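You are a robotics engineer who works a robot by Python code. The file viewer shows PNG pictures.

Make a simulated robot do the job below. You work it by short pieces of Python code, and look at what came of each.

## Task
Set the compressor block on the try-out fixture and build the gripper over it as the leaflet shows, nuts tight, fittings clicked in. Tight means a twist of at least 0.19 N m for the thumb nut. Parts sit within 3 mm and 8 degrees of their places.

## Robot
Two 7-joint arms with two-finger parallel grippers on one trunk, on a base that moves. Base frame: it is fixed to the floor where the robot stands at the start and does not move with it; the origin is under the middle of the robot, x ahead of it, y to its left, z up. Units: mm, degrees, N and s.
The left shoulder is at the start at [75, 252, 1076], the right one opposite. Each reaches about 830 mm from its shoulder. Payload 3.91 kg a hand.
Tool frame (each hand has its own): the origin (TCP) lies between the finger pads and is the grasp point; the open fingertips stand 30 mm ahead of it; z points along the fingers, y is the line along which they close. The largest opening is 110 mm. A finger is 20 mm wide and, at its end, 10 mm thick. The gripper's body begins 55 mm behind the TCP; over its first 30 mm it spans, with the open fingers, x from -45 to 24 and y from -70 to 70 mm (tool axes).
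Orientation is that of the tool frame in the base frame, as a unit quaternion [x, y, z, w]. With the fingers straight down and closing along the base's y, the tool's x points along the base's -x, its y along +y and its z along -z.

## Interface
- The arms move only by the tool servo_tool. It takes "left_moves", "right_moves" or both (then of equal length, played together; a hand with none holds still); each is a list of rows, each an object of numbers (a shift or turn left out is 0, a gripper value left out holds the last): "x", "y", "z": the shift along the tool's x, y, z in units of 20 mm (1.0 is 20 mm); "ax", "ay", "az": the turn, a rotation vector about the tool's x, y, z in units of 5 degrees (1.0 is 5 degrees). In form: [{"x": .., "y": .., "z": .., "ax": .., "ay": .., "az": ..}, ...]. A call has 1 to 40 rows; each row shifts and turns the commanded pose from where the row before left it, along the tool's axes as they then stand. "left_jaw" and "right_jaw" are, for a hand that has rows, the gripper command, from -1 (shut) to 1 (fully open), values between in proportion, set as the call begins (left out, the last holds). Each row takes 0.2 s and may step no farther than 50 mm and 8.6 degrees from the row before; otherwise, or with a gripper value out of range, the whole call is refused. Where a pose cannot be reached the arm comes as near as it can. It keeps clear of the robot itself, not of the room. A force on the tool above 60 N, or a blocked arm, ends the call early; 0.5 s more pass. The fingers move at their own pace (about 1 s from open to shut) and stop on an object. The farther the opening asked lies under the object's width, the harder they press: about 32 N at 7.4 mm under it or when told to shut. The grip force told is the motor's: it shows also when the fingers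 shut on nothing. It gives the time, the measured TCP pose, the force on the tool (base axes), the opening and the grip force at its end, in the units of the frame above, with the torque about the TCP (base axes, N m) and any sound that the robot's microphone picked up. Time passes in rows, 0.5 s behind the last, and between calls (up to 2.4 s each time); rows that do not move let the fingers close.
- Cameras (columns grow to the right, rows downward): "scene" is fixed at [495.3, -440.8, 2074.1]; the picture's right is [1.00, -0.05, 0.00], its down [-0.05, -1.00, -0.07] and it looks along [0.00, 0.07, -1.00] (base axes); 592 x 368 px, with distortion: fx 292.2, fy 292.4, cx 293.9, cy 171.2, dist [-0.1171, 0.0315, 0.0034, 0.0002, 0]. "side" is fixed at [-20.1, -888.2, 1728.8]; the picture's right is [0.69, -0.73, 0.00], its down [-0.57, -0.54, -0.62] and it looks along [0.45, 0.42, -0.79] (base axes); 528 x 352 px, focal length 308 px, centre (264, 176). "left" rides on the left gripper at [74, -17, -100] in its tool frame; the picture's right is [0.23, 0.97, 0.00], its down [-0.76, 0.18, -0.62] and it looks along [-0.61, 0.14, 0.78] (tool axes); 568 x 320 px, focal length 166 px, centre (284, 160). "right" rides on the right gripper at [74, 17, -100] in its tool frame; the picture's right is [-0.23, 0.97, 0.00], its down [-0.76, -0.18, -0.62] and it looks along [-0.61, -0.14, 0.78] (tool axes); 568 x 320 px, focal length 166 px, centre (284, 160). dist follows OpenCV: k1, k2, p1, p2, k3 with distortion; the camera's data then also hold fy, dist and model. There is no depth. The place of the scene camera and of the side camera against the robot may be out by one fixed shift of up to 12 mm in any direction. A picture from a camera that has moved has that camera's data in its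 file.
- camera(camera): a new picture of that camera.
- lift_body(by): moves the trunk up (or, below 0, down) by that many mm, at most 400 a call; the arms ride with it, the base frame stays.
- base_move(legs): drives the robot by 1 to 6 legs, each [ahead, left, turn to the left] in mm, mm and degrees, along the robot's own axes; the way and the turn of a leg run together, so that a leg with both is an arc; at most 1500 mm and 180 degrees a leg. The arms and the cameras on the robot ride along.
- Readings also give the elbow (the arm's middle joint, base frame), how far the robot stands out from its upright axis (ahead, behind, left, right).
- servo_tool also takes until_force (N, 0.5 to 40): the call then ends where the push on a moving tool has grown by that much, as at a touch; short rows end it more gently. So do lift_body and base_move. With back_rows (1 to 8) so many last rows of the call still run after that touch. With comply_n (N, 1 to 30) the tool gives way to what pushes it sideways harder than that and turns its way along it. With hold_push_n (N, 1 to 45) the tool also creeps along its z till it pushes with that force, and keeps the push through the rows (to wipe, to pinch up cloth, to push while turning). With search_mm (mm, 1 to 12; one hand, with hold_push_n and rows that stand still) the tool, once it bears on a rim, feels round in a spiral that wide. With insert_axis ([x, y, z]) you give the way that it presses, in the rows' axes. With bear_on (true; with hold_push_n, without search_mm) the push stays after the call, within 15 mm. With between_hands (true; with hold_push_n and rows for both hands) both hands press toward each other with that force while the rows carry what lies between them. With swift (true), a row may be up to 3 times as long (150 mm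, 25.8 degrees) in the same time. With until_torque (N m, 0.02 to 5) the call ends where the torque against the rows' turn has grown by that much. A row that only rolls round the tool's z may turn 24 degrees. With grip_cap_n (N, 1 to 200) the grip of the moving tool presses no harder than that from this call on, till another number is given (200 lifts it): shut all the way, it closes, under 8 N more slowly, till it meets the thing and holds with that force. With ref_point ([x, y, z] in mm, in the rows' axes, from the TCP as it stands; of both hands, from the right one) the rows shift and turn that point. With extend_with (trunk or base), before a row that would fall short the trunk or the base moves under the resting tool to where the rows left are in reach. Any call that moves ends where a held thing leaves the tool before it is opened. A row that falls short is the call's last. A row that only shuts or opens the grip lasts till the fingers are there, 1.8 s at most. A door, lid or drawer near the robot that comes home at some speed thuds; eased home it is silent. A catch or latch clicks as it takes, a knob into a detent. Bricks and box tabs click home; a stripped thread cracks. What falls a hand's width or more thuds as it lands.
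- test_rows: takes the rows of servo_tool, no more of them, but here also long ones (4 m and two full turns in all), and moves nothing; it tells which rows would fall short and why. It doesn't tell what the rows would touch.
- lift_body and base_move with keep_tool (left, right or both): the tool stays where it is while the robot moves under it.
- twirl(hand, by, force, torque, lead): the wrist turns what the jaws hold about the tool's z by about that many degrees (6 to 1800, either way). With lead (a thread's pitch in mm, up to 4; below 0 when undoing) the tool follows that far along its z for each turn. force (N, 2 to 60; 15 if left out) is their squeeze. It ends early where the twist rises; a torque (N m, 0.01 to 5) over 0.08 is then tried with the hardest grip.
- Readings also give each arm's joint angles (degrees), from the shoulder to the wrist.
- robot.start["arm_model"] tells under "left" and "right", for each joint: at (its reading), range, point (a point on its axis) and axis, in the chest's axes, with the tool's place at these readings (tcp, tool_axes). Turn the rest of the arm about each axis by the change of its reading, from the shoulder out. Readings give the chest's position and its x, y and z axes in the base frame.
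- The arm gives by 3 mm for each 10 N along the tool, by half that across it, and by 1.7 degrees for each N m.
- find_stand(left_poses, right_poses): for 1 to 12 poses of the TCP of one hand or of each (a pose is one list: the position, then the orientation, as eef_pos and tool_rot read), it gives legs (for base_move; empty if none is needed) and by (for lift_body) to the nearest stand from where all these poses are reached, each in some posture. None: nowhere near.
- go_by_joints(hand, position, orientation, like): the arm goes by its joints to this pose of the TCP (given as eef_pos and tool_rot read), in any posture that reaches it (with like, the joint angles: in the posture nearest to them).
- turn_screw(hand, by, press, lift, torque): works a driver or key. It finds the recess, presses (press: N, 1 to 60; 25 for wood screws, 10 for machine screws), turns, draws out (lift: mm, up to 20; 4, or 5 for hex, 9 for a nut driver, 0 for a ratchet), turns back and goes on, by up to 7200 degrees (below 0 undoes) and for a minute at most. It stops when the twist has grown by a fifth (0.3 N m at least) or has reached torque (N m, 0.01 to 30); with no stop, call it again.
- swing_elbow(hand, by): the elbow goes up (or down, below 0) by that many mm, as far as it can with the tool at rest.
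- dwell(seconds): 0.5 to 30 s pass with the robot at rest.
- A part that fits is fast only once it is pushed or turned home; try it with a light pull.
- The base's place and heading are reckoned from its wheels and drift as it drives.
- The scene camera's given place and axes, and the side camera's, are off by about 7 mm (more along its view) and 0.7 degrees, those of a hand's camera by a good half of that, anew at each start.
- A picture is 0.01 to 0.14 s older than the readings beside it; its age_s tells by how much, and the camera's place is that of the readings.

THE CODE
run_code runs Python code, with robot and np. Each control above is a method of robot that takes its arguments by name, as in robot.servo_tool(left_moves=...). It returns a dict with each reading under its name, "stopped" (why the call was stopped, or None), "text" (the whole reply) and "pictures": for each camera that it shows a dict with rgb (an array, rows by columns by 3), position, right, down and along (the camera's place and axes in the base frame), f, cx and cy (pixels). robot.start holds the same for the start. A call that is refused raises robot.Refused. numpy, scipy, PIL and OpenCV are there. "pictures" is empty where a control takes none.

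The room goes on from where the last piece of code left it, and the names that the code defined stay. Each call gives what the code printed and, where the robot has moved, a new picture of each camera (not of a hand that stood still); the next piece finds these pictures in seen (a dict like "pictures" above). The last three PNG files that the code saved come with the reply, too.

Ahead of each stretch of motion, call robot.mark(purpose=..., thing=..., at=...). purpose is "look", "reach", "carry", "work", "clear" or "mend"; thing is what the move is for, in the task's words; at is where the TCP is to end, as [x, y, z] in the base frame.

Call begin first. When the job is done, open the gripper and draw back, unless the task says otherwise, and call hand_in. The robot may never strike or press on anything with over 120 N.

Request:
begin()

```text
The code runs in /workdir/runs/start0.
t: 0.0
left_eef_pos: [437.8, 345.4, 1047.6]
left_tool_rot: [0.0, 1.0, 0.0, -0.001]
left_contact_force: [-0.1, -0.3, -0.2]
left_ft_torque: [0.03, -0.02, 0.01]
left_width: 110.2
left_grip_force: 0.1
left_joint angles: [7.3, 124.8, 35.5, 112.2, 121.6, -84.2, 38.4]
left_elbow: [179.3, 516.3, 1257.0]
right_eef_pos: [312.9, -438.0, 1012.2]
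right_tool_rot: [0.001, 1.0, 0.0, 0.0]
right_contact_force: [-0.1, -0.5, -1.1]
right_ft_torque: [0.0, 0.03, 0.01]
right_width: 110.2
right_grip_force: 0.1
right_joint angles: [-6.1, 84.2, 66.7, 129.4, 105.8, -115.2, 38.3]
right_elbow: [78.1, -585.4, 1062.5]
trunk travel left (down, up): [-340.0, 174.0]
robot x, y, heading: [-0.3, -0.3, -0.0]
stands out: [489.0, 309.0, 596.0, 654.0]
chest position: [58.7, 0.2, 1087.9]
chest axes: [[0.8538, 0.0, -0.5207], [0.0, 1.0, 0.0], [0.5207, 0.0, 0.8538]]
at 0 s; pictures: scene, right, left, side
```

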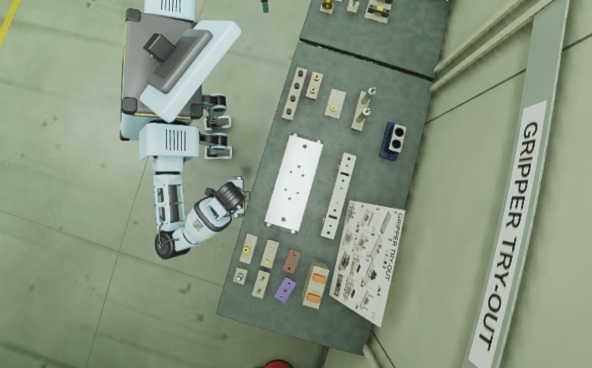

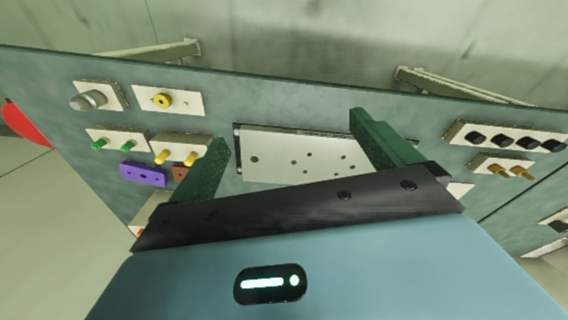

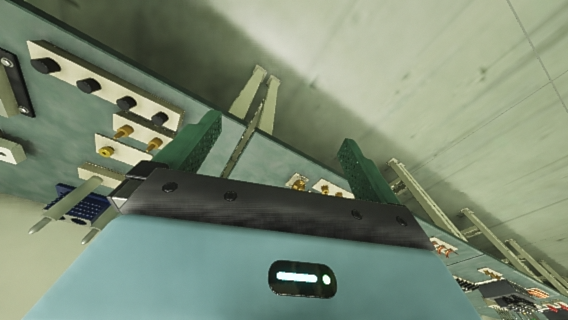

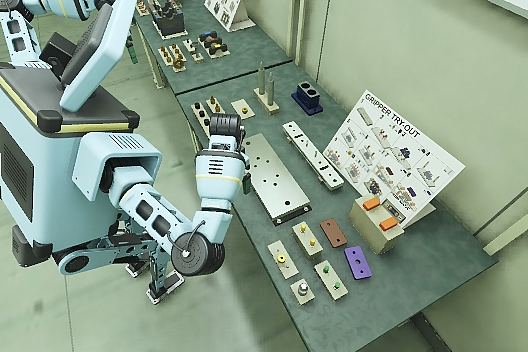

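```python
import cv2, os, json
from PIL import Image
print(os.getcwd(), os.listdir('.'))
print(robot.start.keys())
P=robot.start['pictures']
for k,v in P.items():
    print(k,{a:(b if a!='rgb' else b.shape) for a,b in v.items()})
print(robot.start['arm_model'])
def crop(img,x0,y0,x1,y1,s,name):
    im=Image.fromarray(img[y0:y1,x0:x1]).resize((int((x1-x0)*s),int((y1-y0)*s)),Image.LANCZOS); im.save(name)
crop(P['scene']['rgb'],210,40,450,350,4,'a.png')
crop(P['side']['rgb'],310,80,480,260,6,'b.png')
crop(P['side']['rgb'],170,50,420,320,4,'c.png')
```

```text
/workdir/runs/start0 ['now.json', '.link', '.new', '.mark', '.shown', 'printed.txt', 'pics']
dict_keys(['stopped', 'text', 't', 'left_eef_pos', 'left_tool_rot', 'left_contact_force', 'left_ft_torque', 'left_width', 'left_grip_force', 'left_joint angles', 'left_elbow', 'right_eef_pos', 'right_tool_rot', 'right_contact_force', 'right_ft_torque', 'right_width', 'right_grip_force', 'right_joint angles', 'right_elbow', 'trunk travel left (down, up)', 'robot x, y, heading', 'stands out', 'chest position', 'chest axes', 'pictures', 'arm_model'])
scene {'position': array([ 495.3, -440.8, 2074.1]), 'right': array([ 0.9987, -0.0519,  0.    ]), 'down': array([-0.0518, -0.996 , -0.0722]), 'along': array([ 0.0037,  0.0721, -0.9974]), 'f': 292.2, 'cx': 293.9, 'cy': 171.2, 'fy': 292.4, 'dist': array([-0.1171,  0.0315,  0.0034,  0.0002,  0.    ]), 'model': 'radial', 'age_s': 0.107, 'rgb': (368, 592, 3)}
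right {'position': array([ 240.1, -420.9, 1112.5]), 'right': array([ 2.267e-01,  9.739e-01, -5.000e-04]), 'down': array([ 0.7611, -0.1768,  0.6241]), 'along': array([ 0.6077, -0.1419, -0.7814]), 'f': 166.0, 'cx': 284.0, 'cy': 160.0, 'age_s': 0.118, 'rgb': (320, 568, 3)}
left {'position': array([ 363.6,  328. , 1147.4]), 'right': array([-2.282e-01,  9.736e-01,  5.000e-04]), 'down': array([0.7613, 0.1782, 0.6234]), 'along': array([ 0.6069,  0.1426, -0.7819]), 'f': 166.0, 'cx': 284.0, 'cy': 160.0, 'age_s': 0.127, 'rgb': (320, 568, 3)}
side {'position': array([ -20.1, -888.2, 1728.8]), 'right': array([ 0.6887, -0.7251,  0.    ]), 'down': array([-0.5708, -0.5421, -0.6167]), 'along': array([ 0.4472,  0.4247, -0.7872]), 'f': 307.6, 'cx': 264.0, 'cy': 176.0, 'age_s': 0.113, 'rgb': (352, 528, 3)}
{'left': {'at': [7.31, 124.8, 35.5, 112.25, 121.61, -84.16, 38.4], 'range': [[-66.0, 170.0], [-23.0, 147.0], [-147.0, 147.0], [2.0, 144.0], [-164.0, 164.0], [-115.0, 115.0], [-172.0, 172.0]], 'point': [[20.0, 182.0, 0.0], [20.0, 252.0, 0.0], [12.8, 334.0, 56.5], [18.2, 515.3, 205.7], [95.4, 473.6, 259.4], [245.5, 344.6, 326.0], [274.1, 344.6, 279.1]], 'axis': [[0.0, -1.0, 0.0], [0.9919, 0.0, 0.1272], [0.0726, -0.8211, -0.5661], [0.661, 0.4647, -0.5892], [-0.7187, 0.6177, -0.3193], [-0.53, -0.7839, -0.3233], [-0.5208, 0.0, 0.8537]], 'slides': [False, False, False, False, False, False, False], 'tcp': [344.5, 344.6, 163.8], 'tool_axes': [[-0.8537, -0.0003, -0.5208], [-0.0003, 1.0, -0.0002], [0.5208, 0.0, -0.8537]]}, 'right': {'at': [-6.1, 84.25, 66.71, 129.42, 105.76, -115.17, 38.31], 'range': [[-66.0, 170.0], [-23.0, 147.0], [-147.0, 147.0], [2.0, 144.0], [-164.0, 164.0], [-115.0, 115.0], [-172.0, 172.0]], 'point': [[20.0, -182.0, 0.0], [20.0, -252.0, 0.0], [18.9, -351.3, -10.0], [31.2, -585.9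, -7.2], [78.1, -555.6, 79.1], [158.7, -438.5, 232.2], [187.3, -438.5, 185.2]], 'axis': [[0.0, -1.0, 0.0], [-0.9943, 0.0, 0.1062], [-0.0106, -0.995, -0.0997], [-0.8715, -0.0396, 0.4887], [0.3855, 0.5606, 0.7329], [0.5284, -0.7852, 0.3228], [0.5207, -0.0006, -0.8537]], 'slides': [False, False, False, False, False, False, False], 'tcp': [257.6, -438.6, 70.0], 'tool_axes': [[-0.8537, 0.001, -0.5207], [0.0011, 1.0, 0.0], [0.5207, -0.0006, -0.8537]]}}
at 0 s; pictures: a.png, b.png, c.png
```

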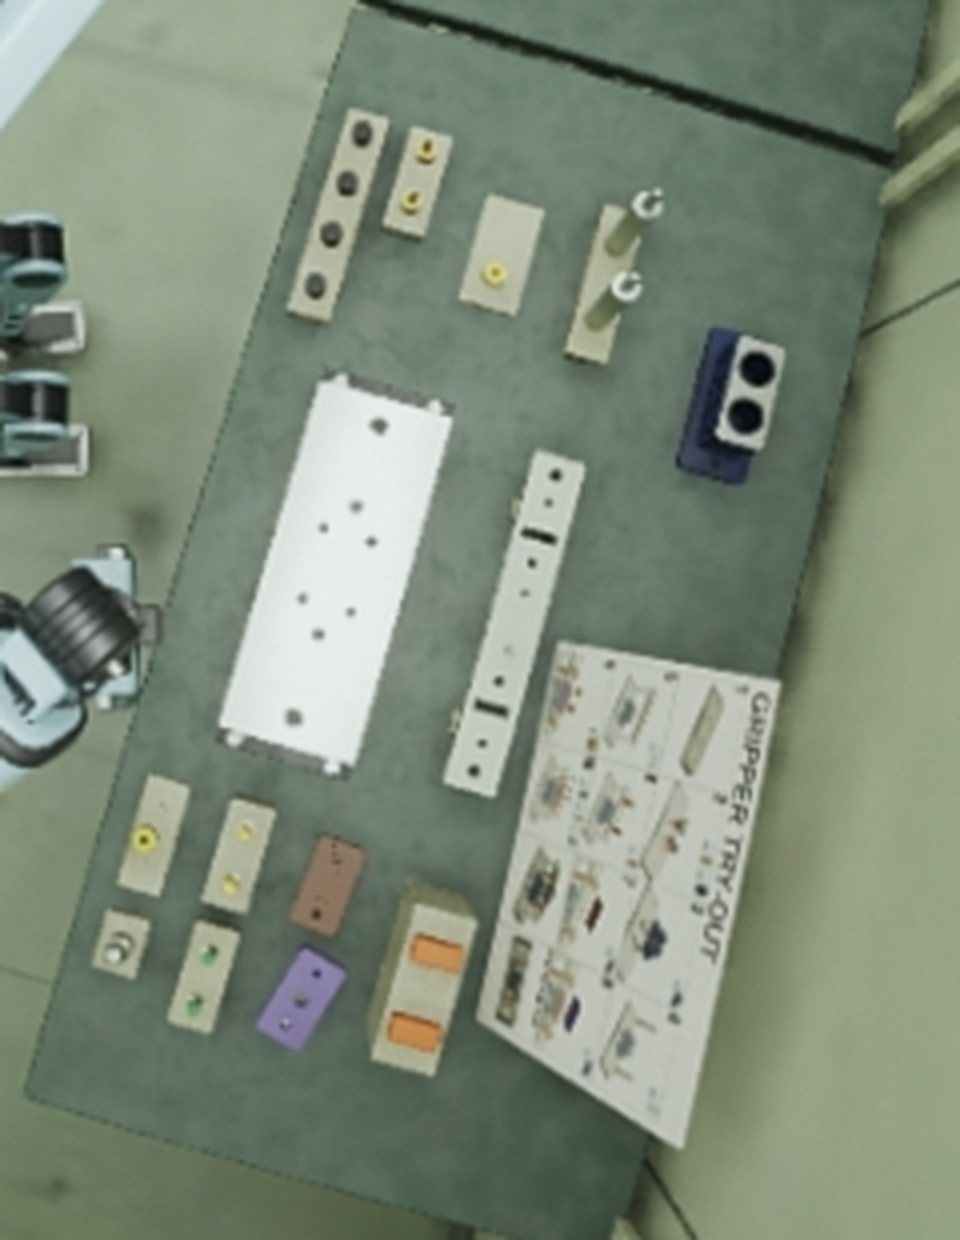

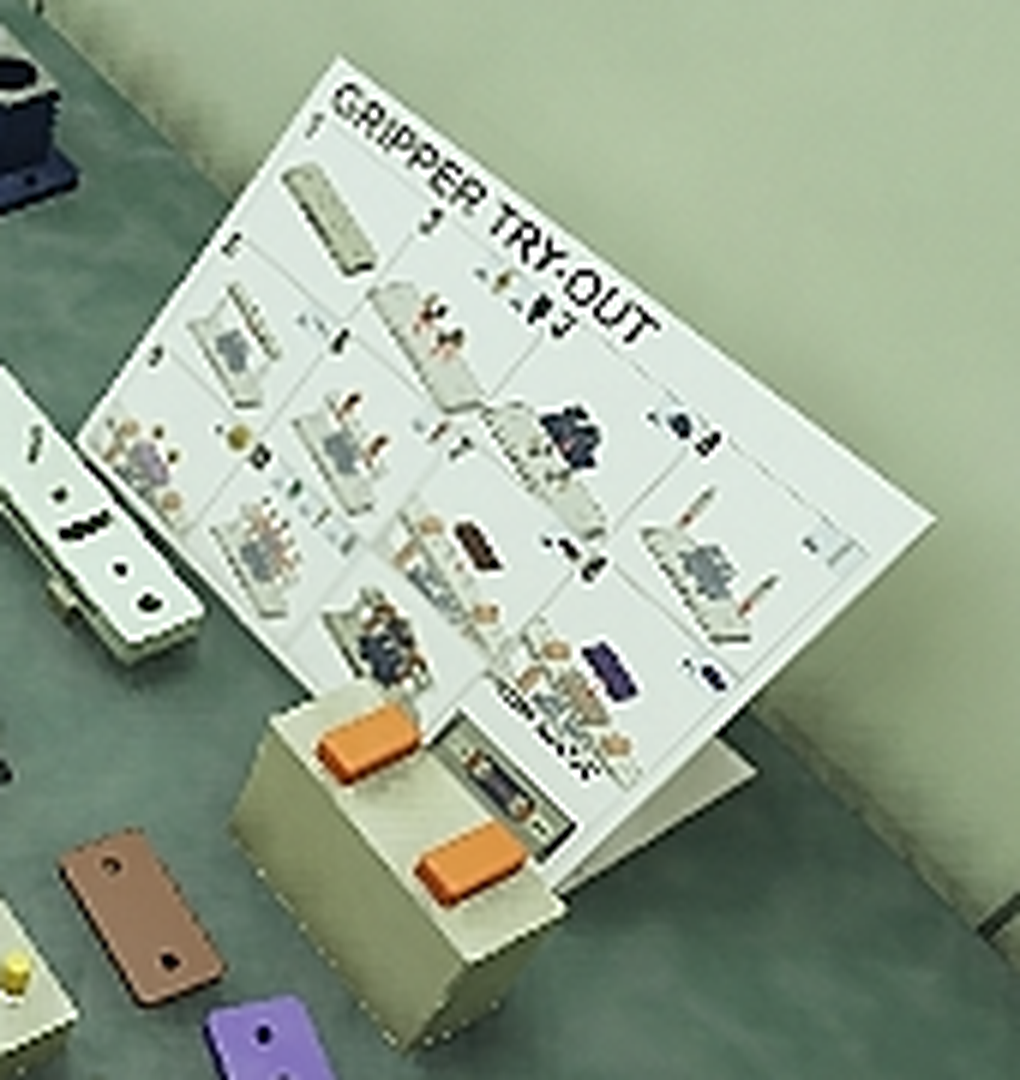

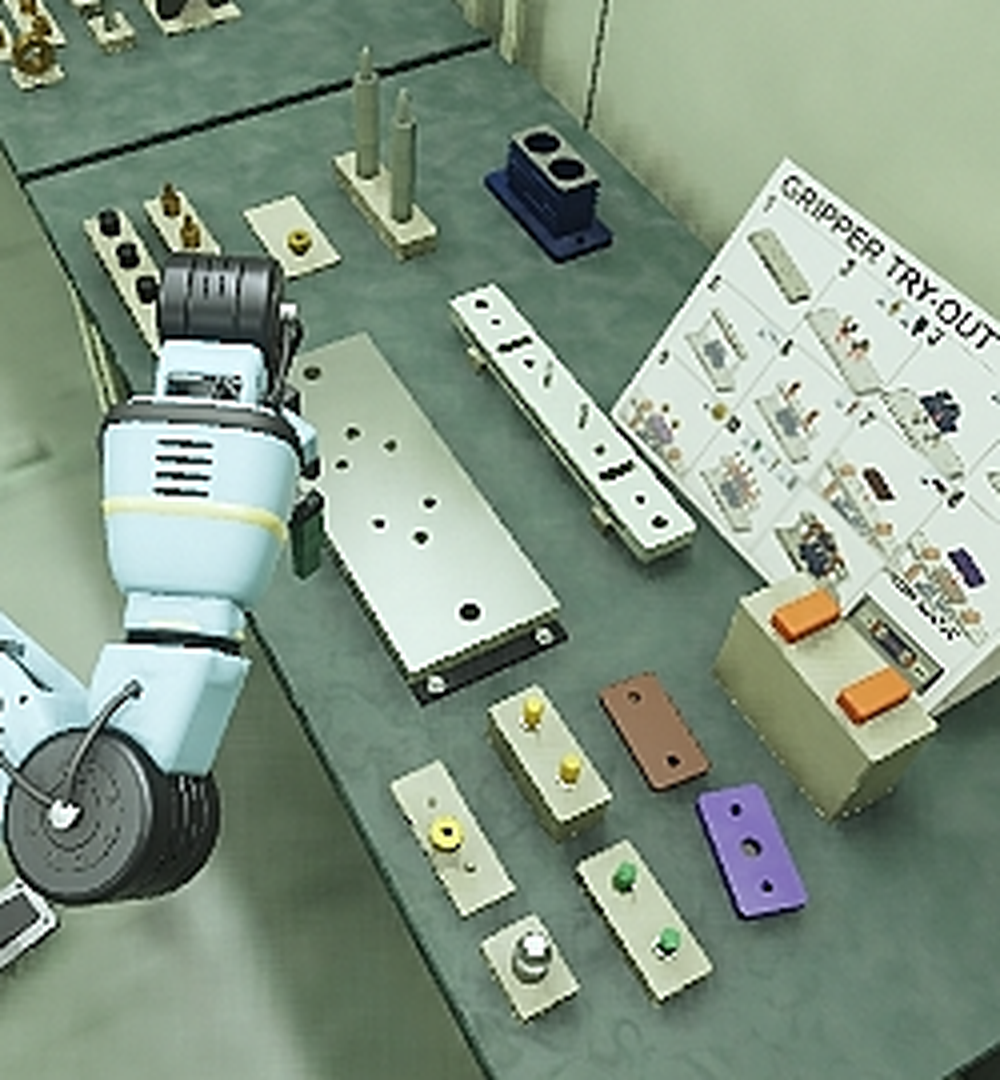

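```python
from scipy.spatial.transform import Rotation as Rot
def grab(cam,n=8):
    ims=[];
    for i in range(n):
        r=robot.camera(camera=cam)
        p=r['pictures'][cam] if 'pictures' in r else r
        ims.append(p['rgb'].astype(np.float32))
    q=dict(p); q['rgb']=np.clip(np.mean(ims,0),0,255).round().astype(np.uint8); q['sd']=np.std(ims,0).mean()
    return q
r=robot.camera(camera='scene'); print(r.keys(), r['text'])
S0=grab('scene',12); D0=grab('side',12); print(S0['sd'],D0['sd'])
def ray(p,u,v):
    fx=p['f']; fy=p.get('fy',fx)
    if 'dist' in p and p['dist'] is not None:
        K=np.array([[fx,0,p['cx']],[0,fy,p['cy']],[0,0,1]])
        x,y=cv2.undistortPointsIter(np.array([[[u,v]]],float),K,np.array(p['dist'],float),None,None,(cv2.TERM_CRITERIA_COUNT|cv2.TERM_CRITERIA_EPS,50,1e-9))[0,0]
    else: x=(u-p['cx'])/fx; y=(v-p['cy'])/fy
    d=x*np.array(p['right'])+y*np.array(p['down'])+np.array(p['along'])
    return np.array(p['position'],float), d/np.linalg.norm(d)
def proj(p,X):
    X=np.atleast_2d(np.array(X,float))-np.array(p['position'])
    z=X@p['along']; x=X@p['right']/z; y=X@p['down']/z
    if 'dist' in p and p['dist'] is not None:
        k1,k2,p1,p2,k3=p['dist']; r2=x*x+y*y; c=1+k1*r2+k2*r2*r2+k3*r2**3
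        x,y=x*c+2*p1*x*y+p2*(r2+2*x*x), y*c+p1*(r2+2*y*y)+2*p2*x*y
    return np.stack([p['f']*x+p['cx'],p.get('fy',p['f'])*y+p['cy']],-1)
def onz(p,u,v,z):
    o,d=ray(p,u,v); return o+d*(z-o[2])/d[2]
def tri(obs):
    A=np.zeros((3,3));b=np.zeros(3)
    for p,u,v in obs:
        o,d=ray(p,u,v); M=np.eye(3)-np.outer(d,d); A+=M;b+=M@o
    X=np.linalg.solve(A,b)
    return X,[np.round(proj(p,X)[0]-[u,v],1) for p,u,v in obs]
def sc(x,y): return (S0,210+(x+.5)/4-.5,40+(y+.5)/4-.5)
def sd(x,y): return (D0,170+(x+.5)/4-.5,50+(y+.5)/4-.5)
pts={'hR':((293,717),(469,611)),'hL':((379,426),(311,372)),'h1':((356,506),(352,433)),'h2':((371,541),(391,445)),'h3':((323,527),(342,464)),'h4':((351,611),(429,502)),'h5':((302,598),(379,523)),'h6':((318,634),(421,537)),
'purple':((300,999),(752,848)),'brownR':((316,913),(673,761)),'beamL':((555,474),(481,303)),'beamR':((474,771),(659,521)),'cyl1':((757,369),(541,142)),'cyl2':((745,415),(568,167)),'leafTL':((779,681),(786,158)),'leafBL':((560,643),(611,414)),'or1':((436,953),(805,611)),'or2':((414,1030),(874,690)),'ynut':((145,838),(445,832)),'ynut2':((494,272),(298,237))}
for k,(a,b) in pts.items():
    X,e=tri([sc(*a),sd(*b)]); print(k,X.round(1),e)
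crop(S0['rgb'],320,190,420,335,8,'a.png')
crop(D0['rgb'],310,80,480,260,6,'b.png')
```

```text
dict_keys(['stopped', 'text', 'taken', 'pictures']) taken
0.7165509 0.74003345
hR [ 445.4 -549.5  855.9] [array([0.4, 0.4]), array([-0.7, -0. ])]
hL [ 551.4 -251.1  853.9] [array([0.5, 0.5]), array([-0.7, -0.1])]
h1 [ 522.9 -334.6  851.5] [array([0.5, 0.6]), array([-0.8, -0.1])]
h2 [ 536.7 -372.3  852.6] [array([0.5, 0.6]), array([-0.9, -0.1])]
h3 [ 487.6 -355.4  853.4] [array([0.6, 0.6]), array([-1. , -0.1])]
h4 [ 511.6 -443.8  851.4] [array([0.5, 0.5]), array([-0.8, -0. ])]
h5 [ 461.6 -428.   853.3] [array([0.5, 0.6]), array([-0.9, -0.1])]
h6 [ 476.1 -465.9  853.3] [array([0.5, 0.5]), array([-0.8, -0. ])]
purple [ 436.  -839.6  850.6] [array([-0., -0.]), array([ 0., -0.])]
brownR [ 457.4 -754.   843.2] [array([0.1, 0.2]), array([-0.3, -0. ])]
beamL [ 733.1 -313.5  863.5] [array([0.7, 0.7]), array([-1., -0.])]
beamR [ 628.1 -613.2  865. ] [array([0.2, 0.3]), array([-0.5, -0. ])]
cyl1 [ 944.1 -218.   901.9] [array([0.6, 0.6]), array([-0.8,  0. ])]
cyl2 [ 927.9 -266.7  902.1] [array([0.8, 0.9]), array([-1.2,  0. ])]
leafTL [ 876.8 -524.2 1070.2] [array([0.5, 0.6]), array([-0.8,  0.1])]
leafBL [ 732.  -489.   828.3] [array([0.3, 0.4]), array([-0.5, -0. ])]
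or1 [ 572.5 -770.9  948.1] [array([-0., -0.]), array([ 0., -0.])]
or2 [ 547.7 -843.2  948. ] [array([-0., -0.]), array([ 0.1, -0. ])]
ynut [ 285.3 -665.8  855.7] [array([0.2, 0.2]), array([-0.4, -0. ])]
ynut2 [685.9 -90.9 851.2] [array([0.8, 0.8]), array([-1.1, -0.1])]
at 0 s; pictures: a.png, b.png
```

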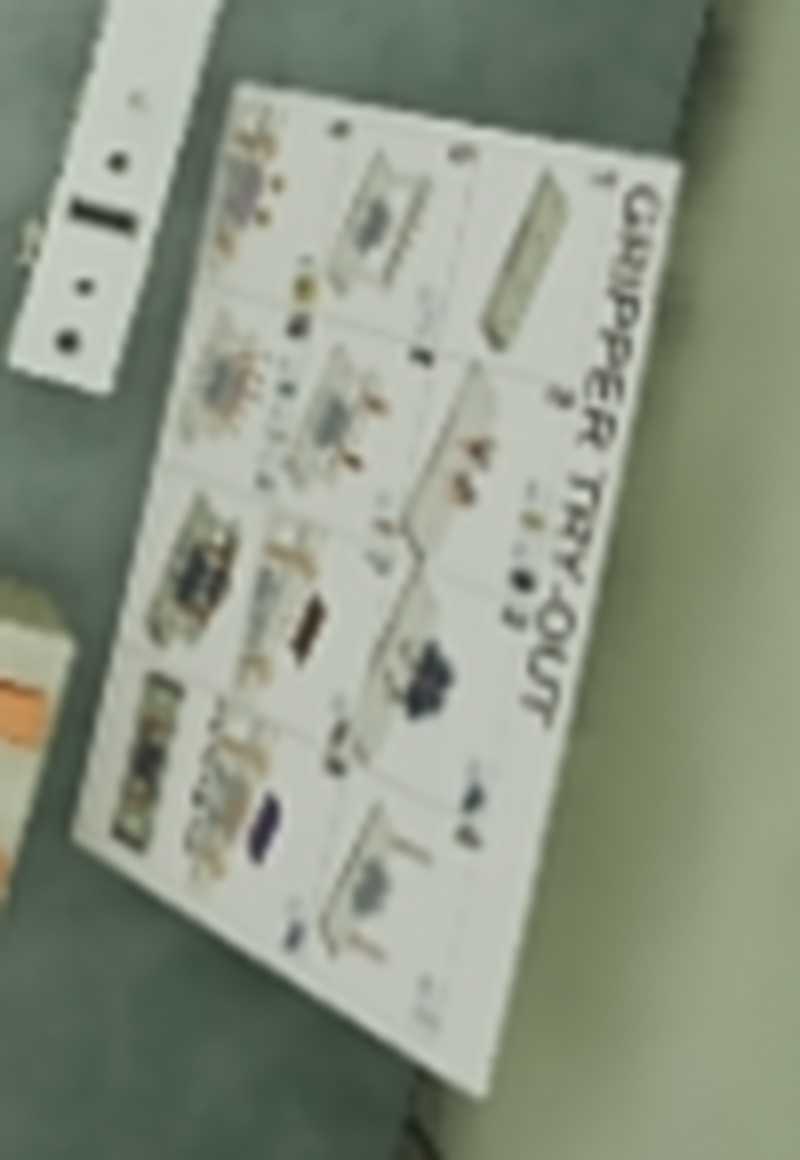

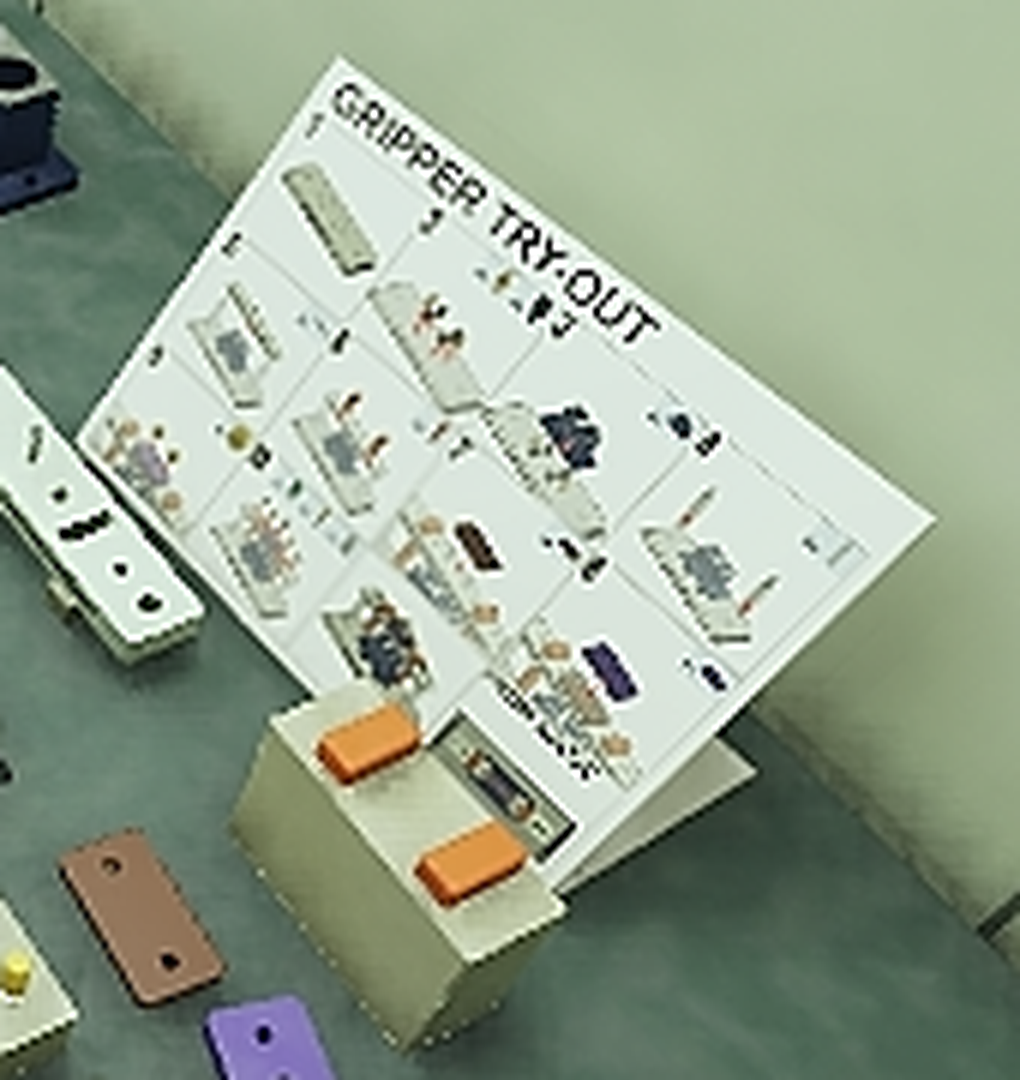

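```python
import time
hL=tri([sc(379,426),sd(311,372)])[0]; hR=tri([sc(293,717),sd(469,611)])[0]
C=(hL+hR)/2; vv=hL-hR; vv[2]=0; vv/=np.linalg.norm(vv); uu=np.array([vv[1],-vv[0],0]); print(C,uu,np.degrees(np.arctan2(uu[1],uu[0])))
def toB(X): d=np.array(X)-C; return np.array([d@uu,d@vv,X[2]])
def frB(u,v,z): X=C+u*uu+v*vv; X[2]=z; return X
def sb(x,y): return (D0,310+(x+.5)/6-.5,80+(y+.5)/6-.5)
def sa(x,y): return (S0,320+(x+.5)/8-.5,190+(y+.5)/8-.5)
for k,a,b in [('TL',(683,163),(339,55)),('TR',(488,1100),(937,519)),('BL',(238,82),(76,436))]:
    X,e=tri([sa(*a),sb(*b)]); print(k,toB(X).round(),e)
for n,(x,y) in dict(frontR=(25,1092),frontL=(355,5),backL=(890,160),backR=(610,1235)).items():
    print(n,toB(onz(*sc(x,y),830)).round())
for k,(a,b) in pts.items():
    X,e=tri([sc(*a),sd(*b)]); print(k,toB(X).round(1))
print('robot',toB(np.zeros(3)))
# orthophoto
def ortho(p,z,u0,u1,v0,v1,s,f=frB):
    us=np.arange(u1,u0,-1/s); vs=np.arange(v1,v0,-1/s)
    U,V=np.meshgrid(us,vs,indexing='ij')
    X=C[None]+U.reshape(-1,1)*uu+V.reshape(-1,1)*vv; X[:,2]=z
    px=proj(p,X).reshape(U.shape+(2,)).astype(np.float32)
    return cv2.remap(p['rgb'],px[...,0],px[...,1],cv2.INTER_CUBIC)
Image.fromarray(ortho(S0,850,-220,480,-600,500,1.3)).save('a.png')
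Image.fromarray(ortho(D0,850,-220,480,-600,500,1.3)).save('b.png')
crop(S0['rgb'],100,0,280,270,4,'c.png')
```

```text
[ 498.39067308 -400.28965902  854.90986012] [ 0.94237445 -0.33456001  0.        ] -19.545784728614677
TL [ 399.   11. 1071.] [array([0.4, 0.5]), array([-0.6,  0.1])]
TR [ 428. -397. 1070.] [array([-0.2, -0.4]), array([ 0.6, -0.1])]
BL [248.  -4. 833.] [array([0.5, 0.6]), array([-0.8, -0. ])]
frontR [-162. -624.  830.]
frontL [-165.  621.  830.]
backL [468. 628. 830.]
backR [ 479. -594.  830.]
hR [   0.  -158.3  855.9]
hL [  0.  158.3 853.9]
h1 [  1.2  70.2 851.5]
h2 [ 26.7  39.2 852.6]
h3 [-25.2  38.7 853.4]
h4 [ 27.  -36.6 851.4]
h5 [-25.4 -38.4 853.3]
h6 [  1.  -69.3 853.3]
purple [  88.1 -434.9  850.6]
brownR [  79.7 -347.1  843.2]
beamL [192.1 160.4 863.5]
beamR [ 193.4 -157.3  865. ]
cyl1 [359.  320.9 901.9]
cyl2 [360.  269.6 902.1]
leafTL [ 398.1    9.8 1070.2]
leafBL [249.8  -5.4 828.3]
or1 [ 193.8 -324.5  948.1]
or2 [ 194.6 -400.9  948. ]
ynut [-112.  -321.5  855.7]
ynut2 [ 73.2 354.3 851.2]
robot [-603.59154806  210.48115651    0.        ]
at 0 s; pictures: a.png, b.png, c.png
```

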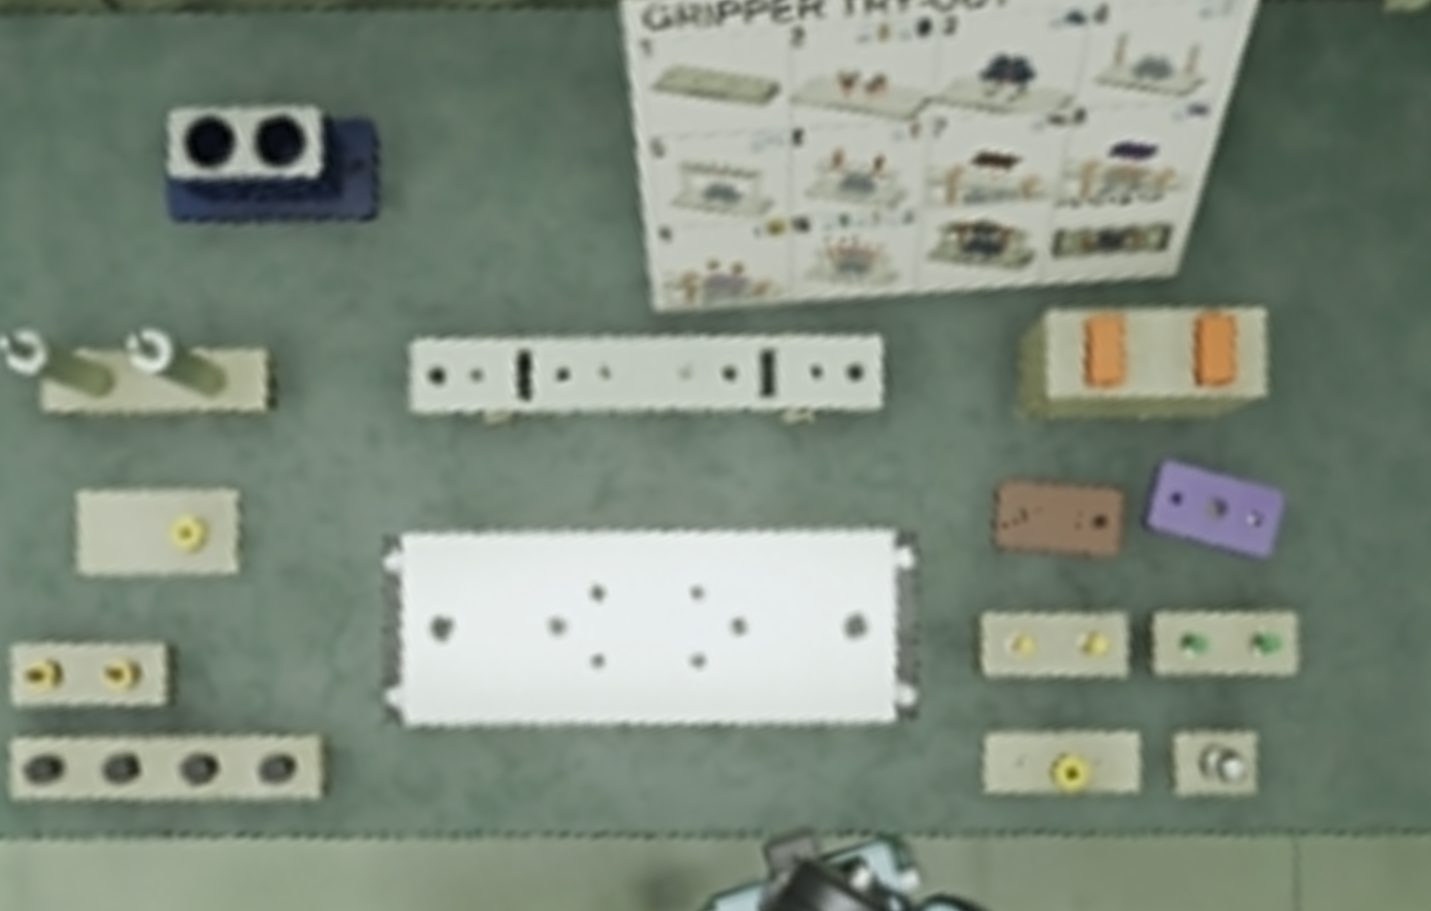

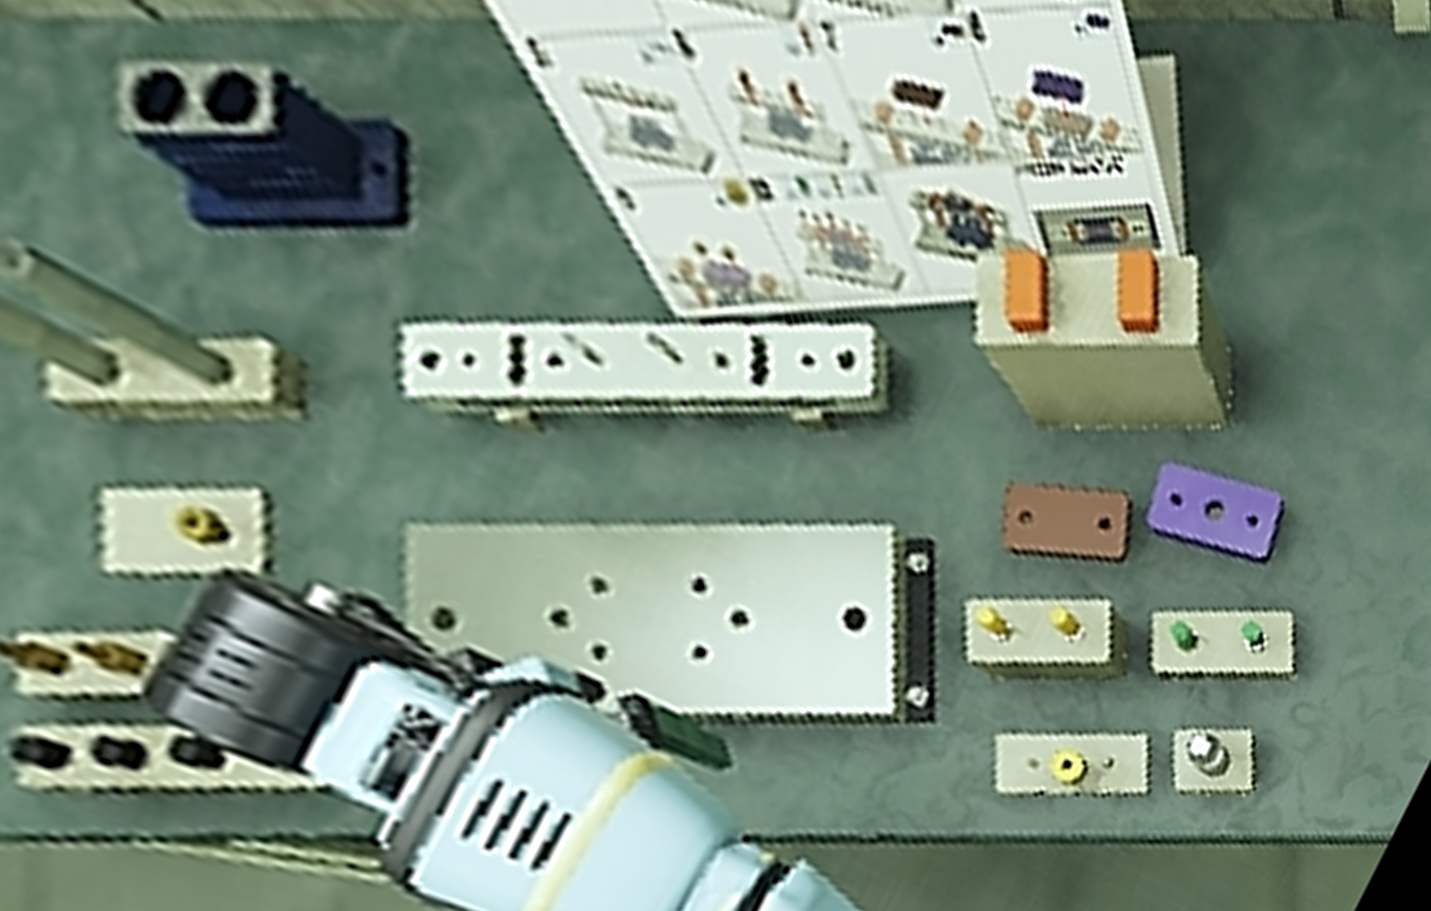

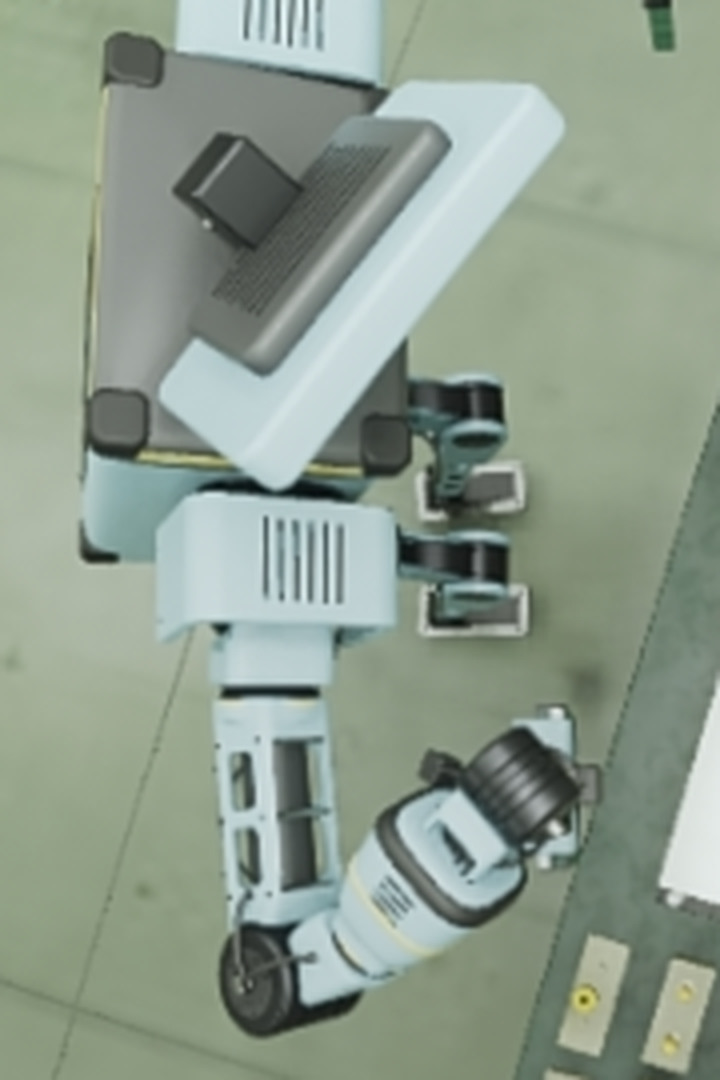

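```python
for k,(a,b) in {'post1top':((650,198),(366,47)),'post1sh':((647,205),(367,76)),'post2top':((631,281),(404,90)),'post2sh':((626,287),(404,120)),'mount1':((362,132),(108,217)),'mount2':((347,182),(126,250)),'silver':((121,950),(535,945)),'y1':((246,831),(533,706)),'g1':((209,954),(625,873))}.items():
    X,e=tri([sc(*a),sd(*b)]); print(k,toB(X).round(1),e)
TH0=np.degrees(np.arctan2(uu[1],uu[0]))
def Rdown(yaw,pitch=0):
    # yaw about base z (0: tool x = -base x); pitch>0 tips the fingers forward
    return Rot.from_euler('z',yaw,degrees=True)*Rot.from_euler('y',180-pitch,degrees=True)
def poseB(u,v,z,yaw=0,pitch=0): return list(frB(u,v,z))+list(Rdown(TH0+yaw,pitch).as_quat())
Lp=[poseB(-37,468,890),poseB(-110,466,880),poseB(-110,286,880),poseB(0,70,890),poseB(0,-70,890),poseB(190,430,990),poseB(0,160,1040),poseB(0,0,1080,-90)]
Rp=[poseB(194,-324,960),poseB(194,-400,1070),poseB(88,-435,865,90),poseB(-15,-470,890),poseB(-112,-322,880),poseB(-107,-435,890),poseB(0,0,1080,90),poseB(0,100,1080)]
def show_stand(r):
    print(r.get('text'))
    if r.get('legs'):
        x=y=h=0
        for a,l,t in r['legs']:
            x+=a*np.cos(np.radians(h))-l*np.sin(np.radians(h)); y+=a*np.sin(np.radians(h))+l*np.cos(np.radians(h)); h+=t
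        print(' -> bench',toB(np.array([x,y,0])).round(),h-TH0)
r=robot.find_stand(left_poses=Lp,right_poses=Rp); print(r); show_stand(r)
r=robot.find_stand(left_poses=Lp+[poseB(358,290,910,-90)],right_poses=Rp); show_stand(r)
r=robot.find_stand(left_poses=[poseB(358,290,910,-90),poseB(0,0,950,-90)]); show_stand(r)
```

```text
post1top [ 188.1  415.3 1014.2] [array([1., 1.]), array([-1.2, -0.1])]
post1sh [193.8 425.1 973. ] [array([0.9, 0.9]), array([-1.2, -0.1])]
post2top [ 190.9  333.  1010.5] [array([0.8, 0.8]), array([-1. , -0.1])]
post2sh [194.8 339.7 970.2] [array([0.8, 0.8]), array([-1.1, -0.1])]
mount1 [-105.4  457.5  870. ] [array([0.8, 0.8]), array([-1.2, -0.2])]
mount2 [-105.5  399.9  867.3] [array([0.8, 0.7]), array([-1.1, -0.2])]
silver [-101.5 -430.5  881.7] [array([-0., -0.]), array([ 0., -0.])]
y1 [ -12.8 -276.7  893.9] [array([0.2, 0.3]), array([-0.5, -0. ])]
g1 [ -14.4 -412.4  869.1] [array([0.1, 0.2]), array([-0.3, -0. ])]
{'stopped': None, 'text': 'legs: [[150.0, -225.0, 0.0], [0.0, 0.0, -15.0]]\nby: 100.0', 'legs': [[150.0, -225.0, 0.0], [0.0, 0.0, -15.0]], 'by': 100.0, 'pictures': {}}
legs: [[150.0, -225.0, 0.0], [0.0, 0.0, -15.0]]
by: 100.0
 -> bench [-387.   49.    0.] 4.545784728614677
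legs: None
by: None
legs: [[300.0, -225.0, 0.0], [0.0, 0.0, -30.0]]
by: 0.0
 -> bench [-246.   99.    0.] -10.454215271385323
at 0 s; pictures: scene, side
```

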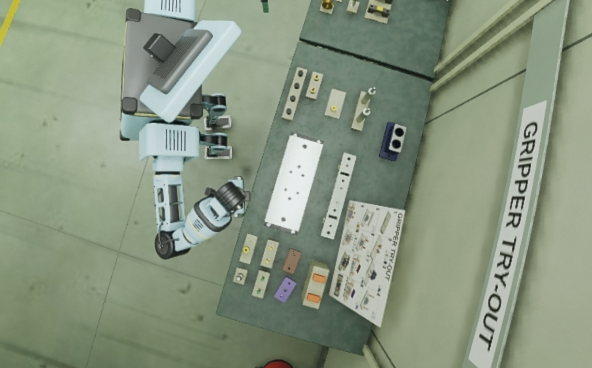

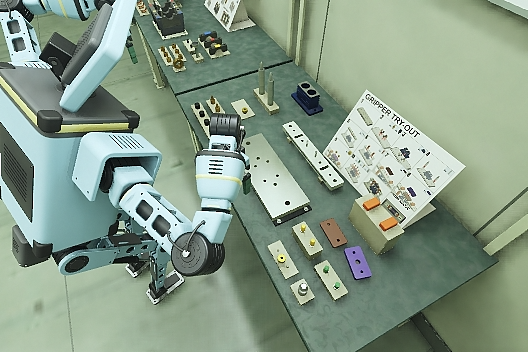

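```python
from scipy.optimize import least_squares
AM=robot.start['arm_model']
def fk(h,q,full=False):
    m=AM[h]; R=np.eye(3); t=np.zeros(3); pts=[]
    for i in range(7):
        a=np.array(m['axis'][i]); a=a/np.linalg.norm(a); p=np.array(m['point'][i])
        pts.append(R@p+t)
        th=np.radians(q[i]-m['at'][i]); K=np.array([[0,-a[2],a[1]],[a[2],0,-a[0]],[-a[1],a[0],0]])
        Ri=np.eye(3)+np.sin(th)*K+(1-np.cos(th))*K@K
        t=R@(p-Ri@p)+t; R=R@Ri
    P=R@np.array(m['tcp'])+t; Rt=R@np.array(m['tool_axes']).T
    return (P,Rt,pts) if full else (P,Rt)
def ik(h,Pc,Rc,q0,reg=0.02):
    rg=np.array(AM[h]['range']); mid=rg.mean(1); half=(rg[:,1]-rg[:,0])/2
    def f(q):
        P,R=fk(h,q)
        return np.r_[P-Pc,Rot.from_matrix(Rc.T@R).as_rotvec()*300, reg*50*((q-mid)/half)**3]
    s=least_squares(f,np.clip(q0,rg[:,0]+1,rg[:,1]-1),bounds=(rg[:,0],rg[:,1]),max_nfev=60)
    return s.x,np.linalg.norm(s.fun[:6])
ch0=np.array(robot.start['chest position']); Rch0=np.array(robot.start['chest axes']).T
for h in ['left','right']:
    P,R=fk(h,robot.start[h+'_joint angles']); print(ch0+Rch0@P, robot.start[h+'_eef_pos'])
def try_stand(us,vs,lift,items):
    for h,(u,v,z,yaw,pitch) in items:
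        Pw=np.array([u-us,v-vs,z]); Rw=Rdown(yaw,pitch).as_matrix()
        Pc=Rch0.T@(Pw-ch0-[0,0,lift]); Rc=Rch0.T@Rw
        q,e=ik(h,Pc,Rc,np.array(AM[h]['at'],float))
        print(h,(u,v,z,yaw,pitch),q.round(),round(e,1))
items=[('left',x) for x in [(-37,468,890,0,0),(-110,466,880,0,0),(-110,286,880,0,0),(0,70,890,0,0),(0,-70,890,0,0),(0,-70,890,-45,0),(190,430,990,0,0),(0,160,1040,0,0),(0,-160,1040,-45,0),(0,0,1080,-90,0),(192,0,880,-90,0),(358,290,910,-90,0)]]+[('right',x) for x in [(194,-324,960,0,0),(194,-400,1070,0,0),(88,-435,865,90,0),(-15,-470,890,0,0),(-112,-322,880,0,0),(0,0,1080,90,0),(0,100,1080,0,0)]]
for us,l in [(-400,100),(-330,100),(-280,100)]:
    print(us,l); try_stand(us,0,l,items)
```

```text
[ 438.24564291  345.05187433 1048.45050641] [437.8, 345.4, 1047.6]
[ 314.87189132 -438.50801276 1013.3828424 ] [312.9, -438.0, 1012.2]
-400 100
left (-37, 468, 890, 0, 0) [ -8.  85.  24. 120.  78. -79.  28.] 0.0
left (-110, 466, 880, 0, 0) [-26.  68.  43. 131.  71. -86.  25.] 0.0
left (-110, 286, 880, 0, 0) [-38. 113.  38. 144.  68. -65.  78.] 12.2
left (0, 70, 890, 0, 0) [-66. 147.  80. 122.  77. -79.  90.] 30.5
left (0, -70, 890, 0, 0) [-66. 147.  82. 123.  76. -69.  92.] 148.6
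left (0, -70, 890, -45, 0) [-66. 147.  82. 123.  76. -69.  47.] 148.6
left (190, 430, 990, 0, 0) [-36. 130.  52.  75. 110. -75.  17.] 0.0
left (0, 160, 1040, 0, 0) [-30. 139.  68. 127. 106. -76.  80.] 0.0
left (0, -160, 1040, -45, 0) [-52. 147.  90. 125.  95. -68.  48.] 221.6
left (0, 0, 1080, -90, 0) [-43. 147.  90. 123. 105. -81.  -0.] 86.0
left (192, 0, 880, -90, 0) [-66. 147.  84.  99.  81. -68. -23.] 138.2
left (358, 290, 910, -90, 0) [-66. 147.  90.  55.  87. -75. -67.] 85.0
right (194, -324, 960, 0, 0) [-42. 137.  57.  82. 106. -72.  33.] 0.0
right (194, -400, 1070, 0, 0) [-30. 132.  57.  75. 111. -84.  20.] 0.0
right (88, -435, 865, 90, 0) [-34. 121.  33.  98. 100. -54. -61.] 0.0
right (-15, -470, 890, 0, 0) [  4. 102.   2. 116.  88. -62.  30.] 0.0
right (-112, -322, 880, 0, 0) [-28. 104.  28. 144.  68. -66.  68.] 6.9
right (0, 0, 1080, 90, 0) [-43. 147.  90. 123. 105. -81.  -0.] 85.7
right (0, 100, 1080, 0, 0) [-44. 147.  90. 124. 103. -73.  91.] 170.4
-330 100
left (-37, 468, 890, 0, 0) [-26.  69.  45. 131.  72. -87.  25.] 0.0
left (-110, 466, 880, 0, 0) [-34.  53.  52. 139.  67. -89.  18.] 0.0
left (-110, 286, 880, 0, 0) [-66. 104.  62. 144.  66. -72.  71.] 64.2
left (0, 70, 890, 0, 0) [-66. 147.  77. 133.  74. -79. 102.] 30.9
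left (0, -70, 890, 0, 0) [-66. 147.  80. 132.  74. -69. 100.] 149.0
left (0, -70, 890, -45, 0) [-66. 147.  80. 132.  74. -69.  55.] 148.9
left (190, 430, 990, 0, 0) [-22. 121.  40.  95. 107. -71.  25.] 0.0
left (0, 160, 1040, 0, 0) [-26. 137.  69. 140. 107. -74.  91.] 0.0
left (0, -160, 1040, -45, 0) [-50. 147.  90. 132.  96. -67.  55.] 221.9
left (0, 0, 1080, -90, 0) [-39. 147.  90. 132. 108. -78.   9.] 84.9
left (192, 0, 880, -90, 0) [-66. 147.  83. 107.  80. -70. -15.] 113.3
left (358, 290, 910, -90, 0) [-66. 147.  90.  59.  87. -80. -64.] 28.9
right (194, -324, 960, 0, 0) [-34. 129.  51. 101. 103. -68.  42.] 0.0
right (194, -400, 1070, 0, 0) [-18. 123.  47.  94. 111. -82.  28.] 0.0
right (88, -435, 865, 90, 0) [-21. 112.  21. 112.  90. -54. -54.] 0.0
right (-15, -470, 890, 0, 0) [-22.  73.  41. 127.  74. -85.  26.] 0.0
right (-112, -322, 880, 0, 0) [-48.  92.  44. 144.  66. -70.  59.] 56.5
right (0, 0, 1080, 90, 0) [-39. 147.  90. 132. 108. -78.   9.] 84.6
right (0, 100, 1080, 0, 0) [-40. 147.  90. 132. 106. -71.  99.] 169.7
-280 100
left (-37, 468, 890, 0, 0) [-33.  58.  52. 137.  70. -89.  20.] 0.0
left (-110, 466, 880, 0, 0) [-39.  41.  56. 144.  65. -90.  10.] 0.0
left (-110, 286, 880, 0, 0) [-66. 100.  53. 144.  61. -67.  69.] 98.1
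left (0, 70, 890, 0, 0) [-66. 147.  75. 141.  71. -79. 110.] 38.5
left (0, -70, 890, 0, 0) [-66. 147.  78. 137.  72. -69. 106.] 154.5
left (0, -70, 890, -45, 0) [-66. 147.  78. 137.  72. -69.  61.] 154.5
left (190, 430, 990, 0, 0) [-12. 114.  32. 106. 103. -72.  29.] 0.0
left (0, 160, 1040, 0, 0) [-38. 137.  84. 144. 107. -83.  99.] 22.0
left (0, -160, 1040, -45, 0) [-48. 147.  90. 137.  98. -66.  60.] 226.6
left (0, 0, 1080, -90, 0) [-35. 147.  90. 139. 112. -75.  15.] 89.7
left (192, 0, 880, -90, 0) [-66. 147.  82. 113.  78. -71.  -8.] 100.5
left (358, 290, 910, -90, 0) [-53. 147.  64.  66. 104. -71. -60.] 0.0
right (194, -324, 960, 0, 0) [-27. 124.  45. 113. 100. -67.  48.] 0.0
right (194, -400, 1070, 0, 0) [ -6. 118.  37. 106. 110. -81.  32.] 0.0
right (88, -435, 865, 90, 0) [ -7. 104.   7. 121.  82. -57. -51.] 0.0
right (-15, -470, 890, 0, 0) [-30.  63.  49. 134.  71. -89.  22.] 0.0
right (-112, -322, 880, 0, 0) [-53.  82.  43. 144.  63. -68.  50.] 87.3
right (0, 0, 1080, 90, 0) [-35. 147.  90. 139. 112. -75.  15.] 89.4
right (0, 100, 1080, 0, 0) [-37. 147.  90. 137. 109. -68. 103.] 173.8
at 0 s; pictures: none, as the robot has not moved
```

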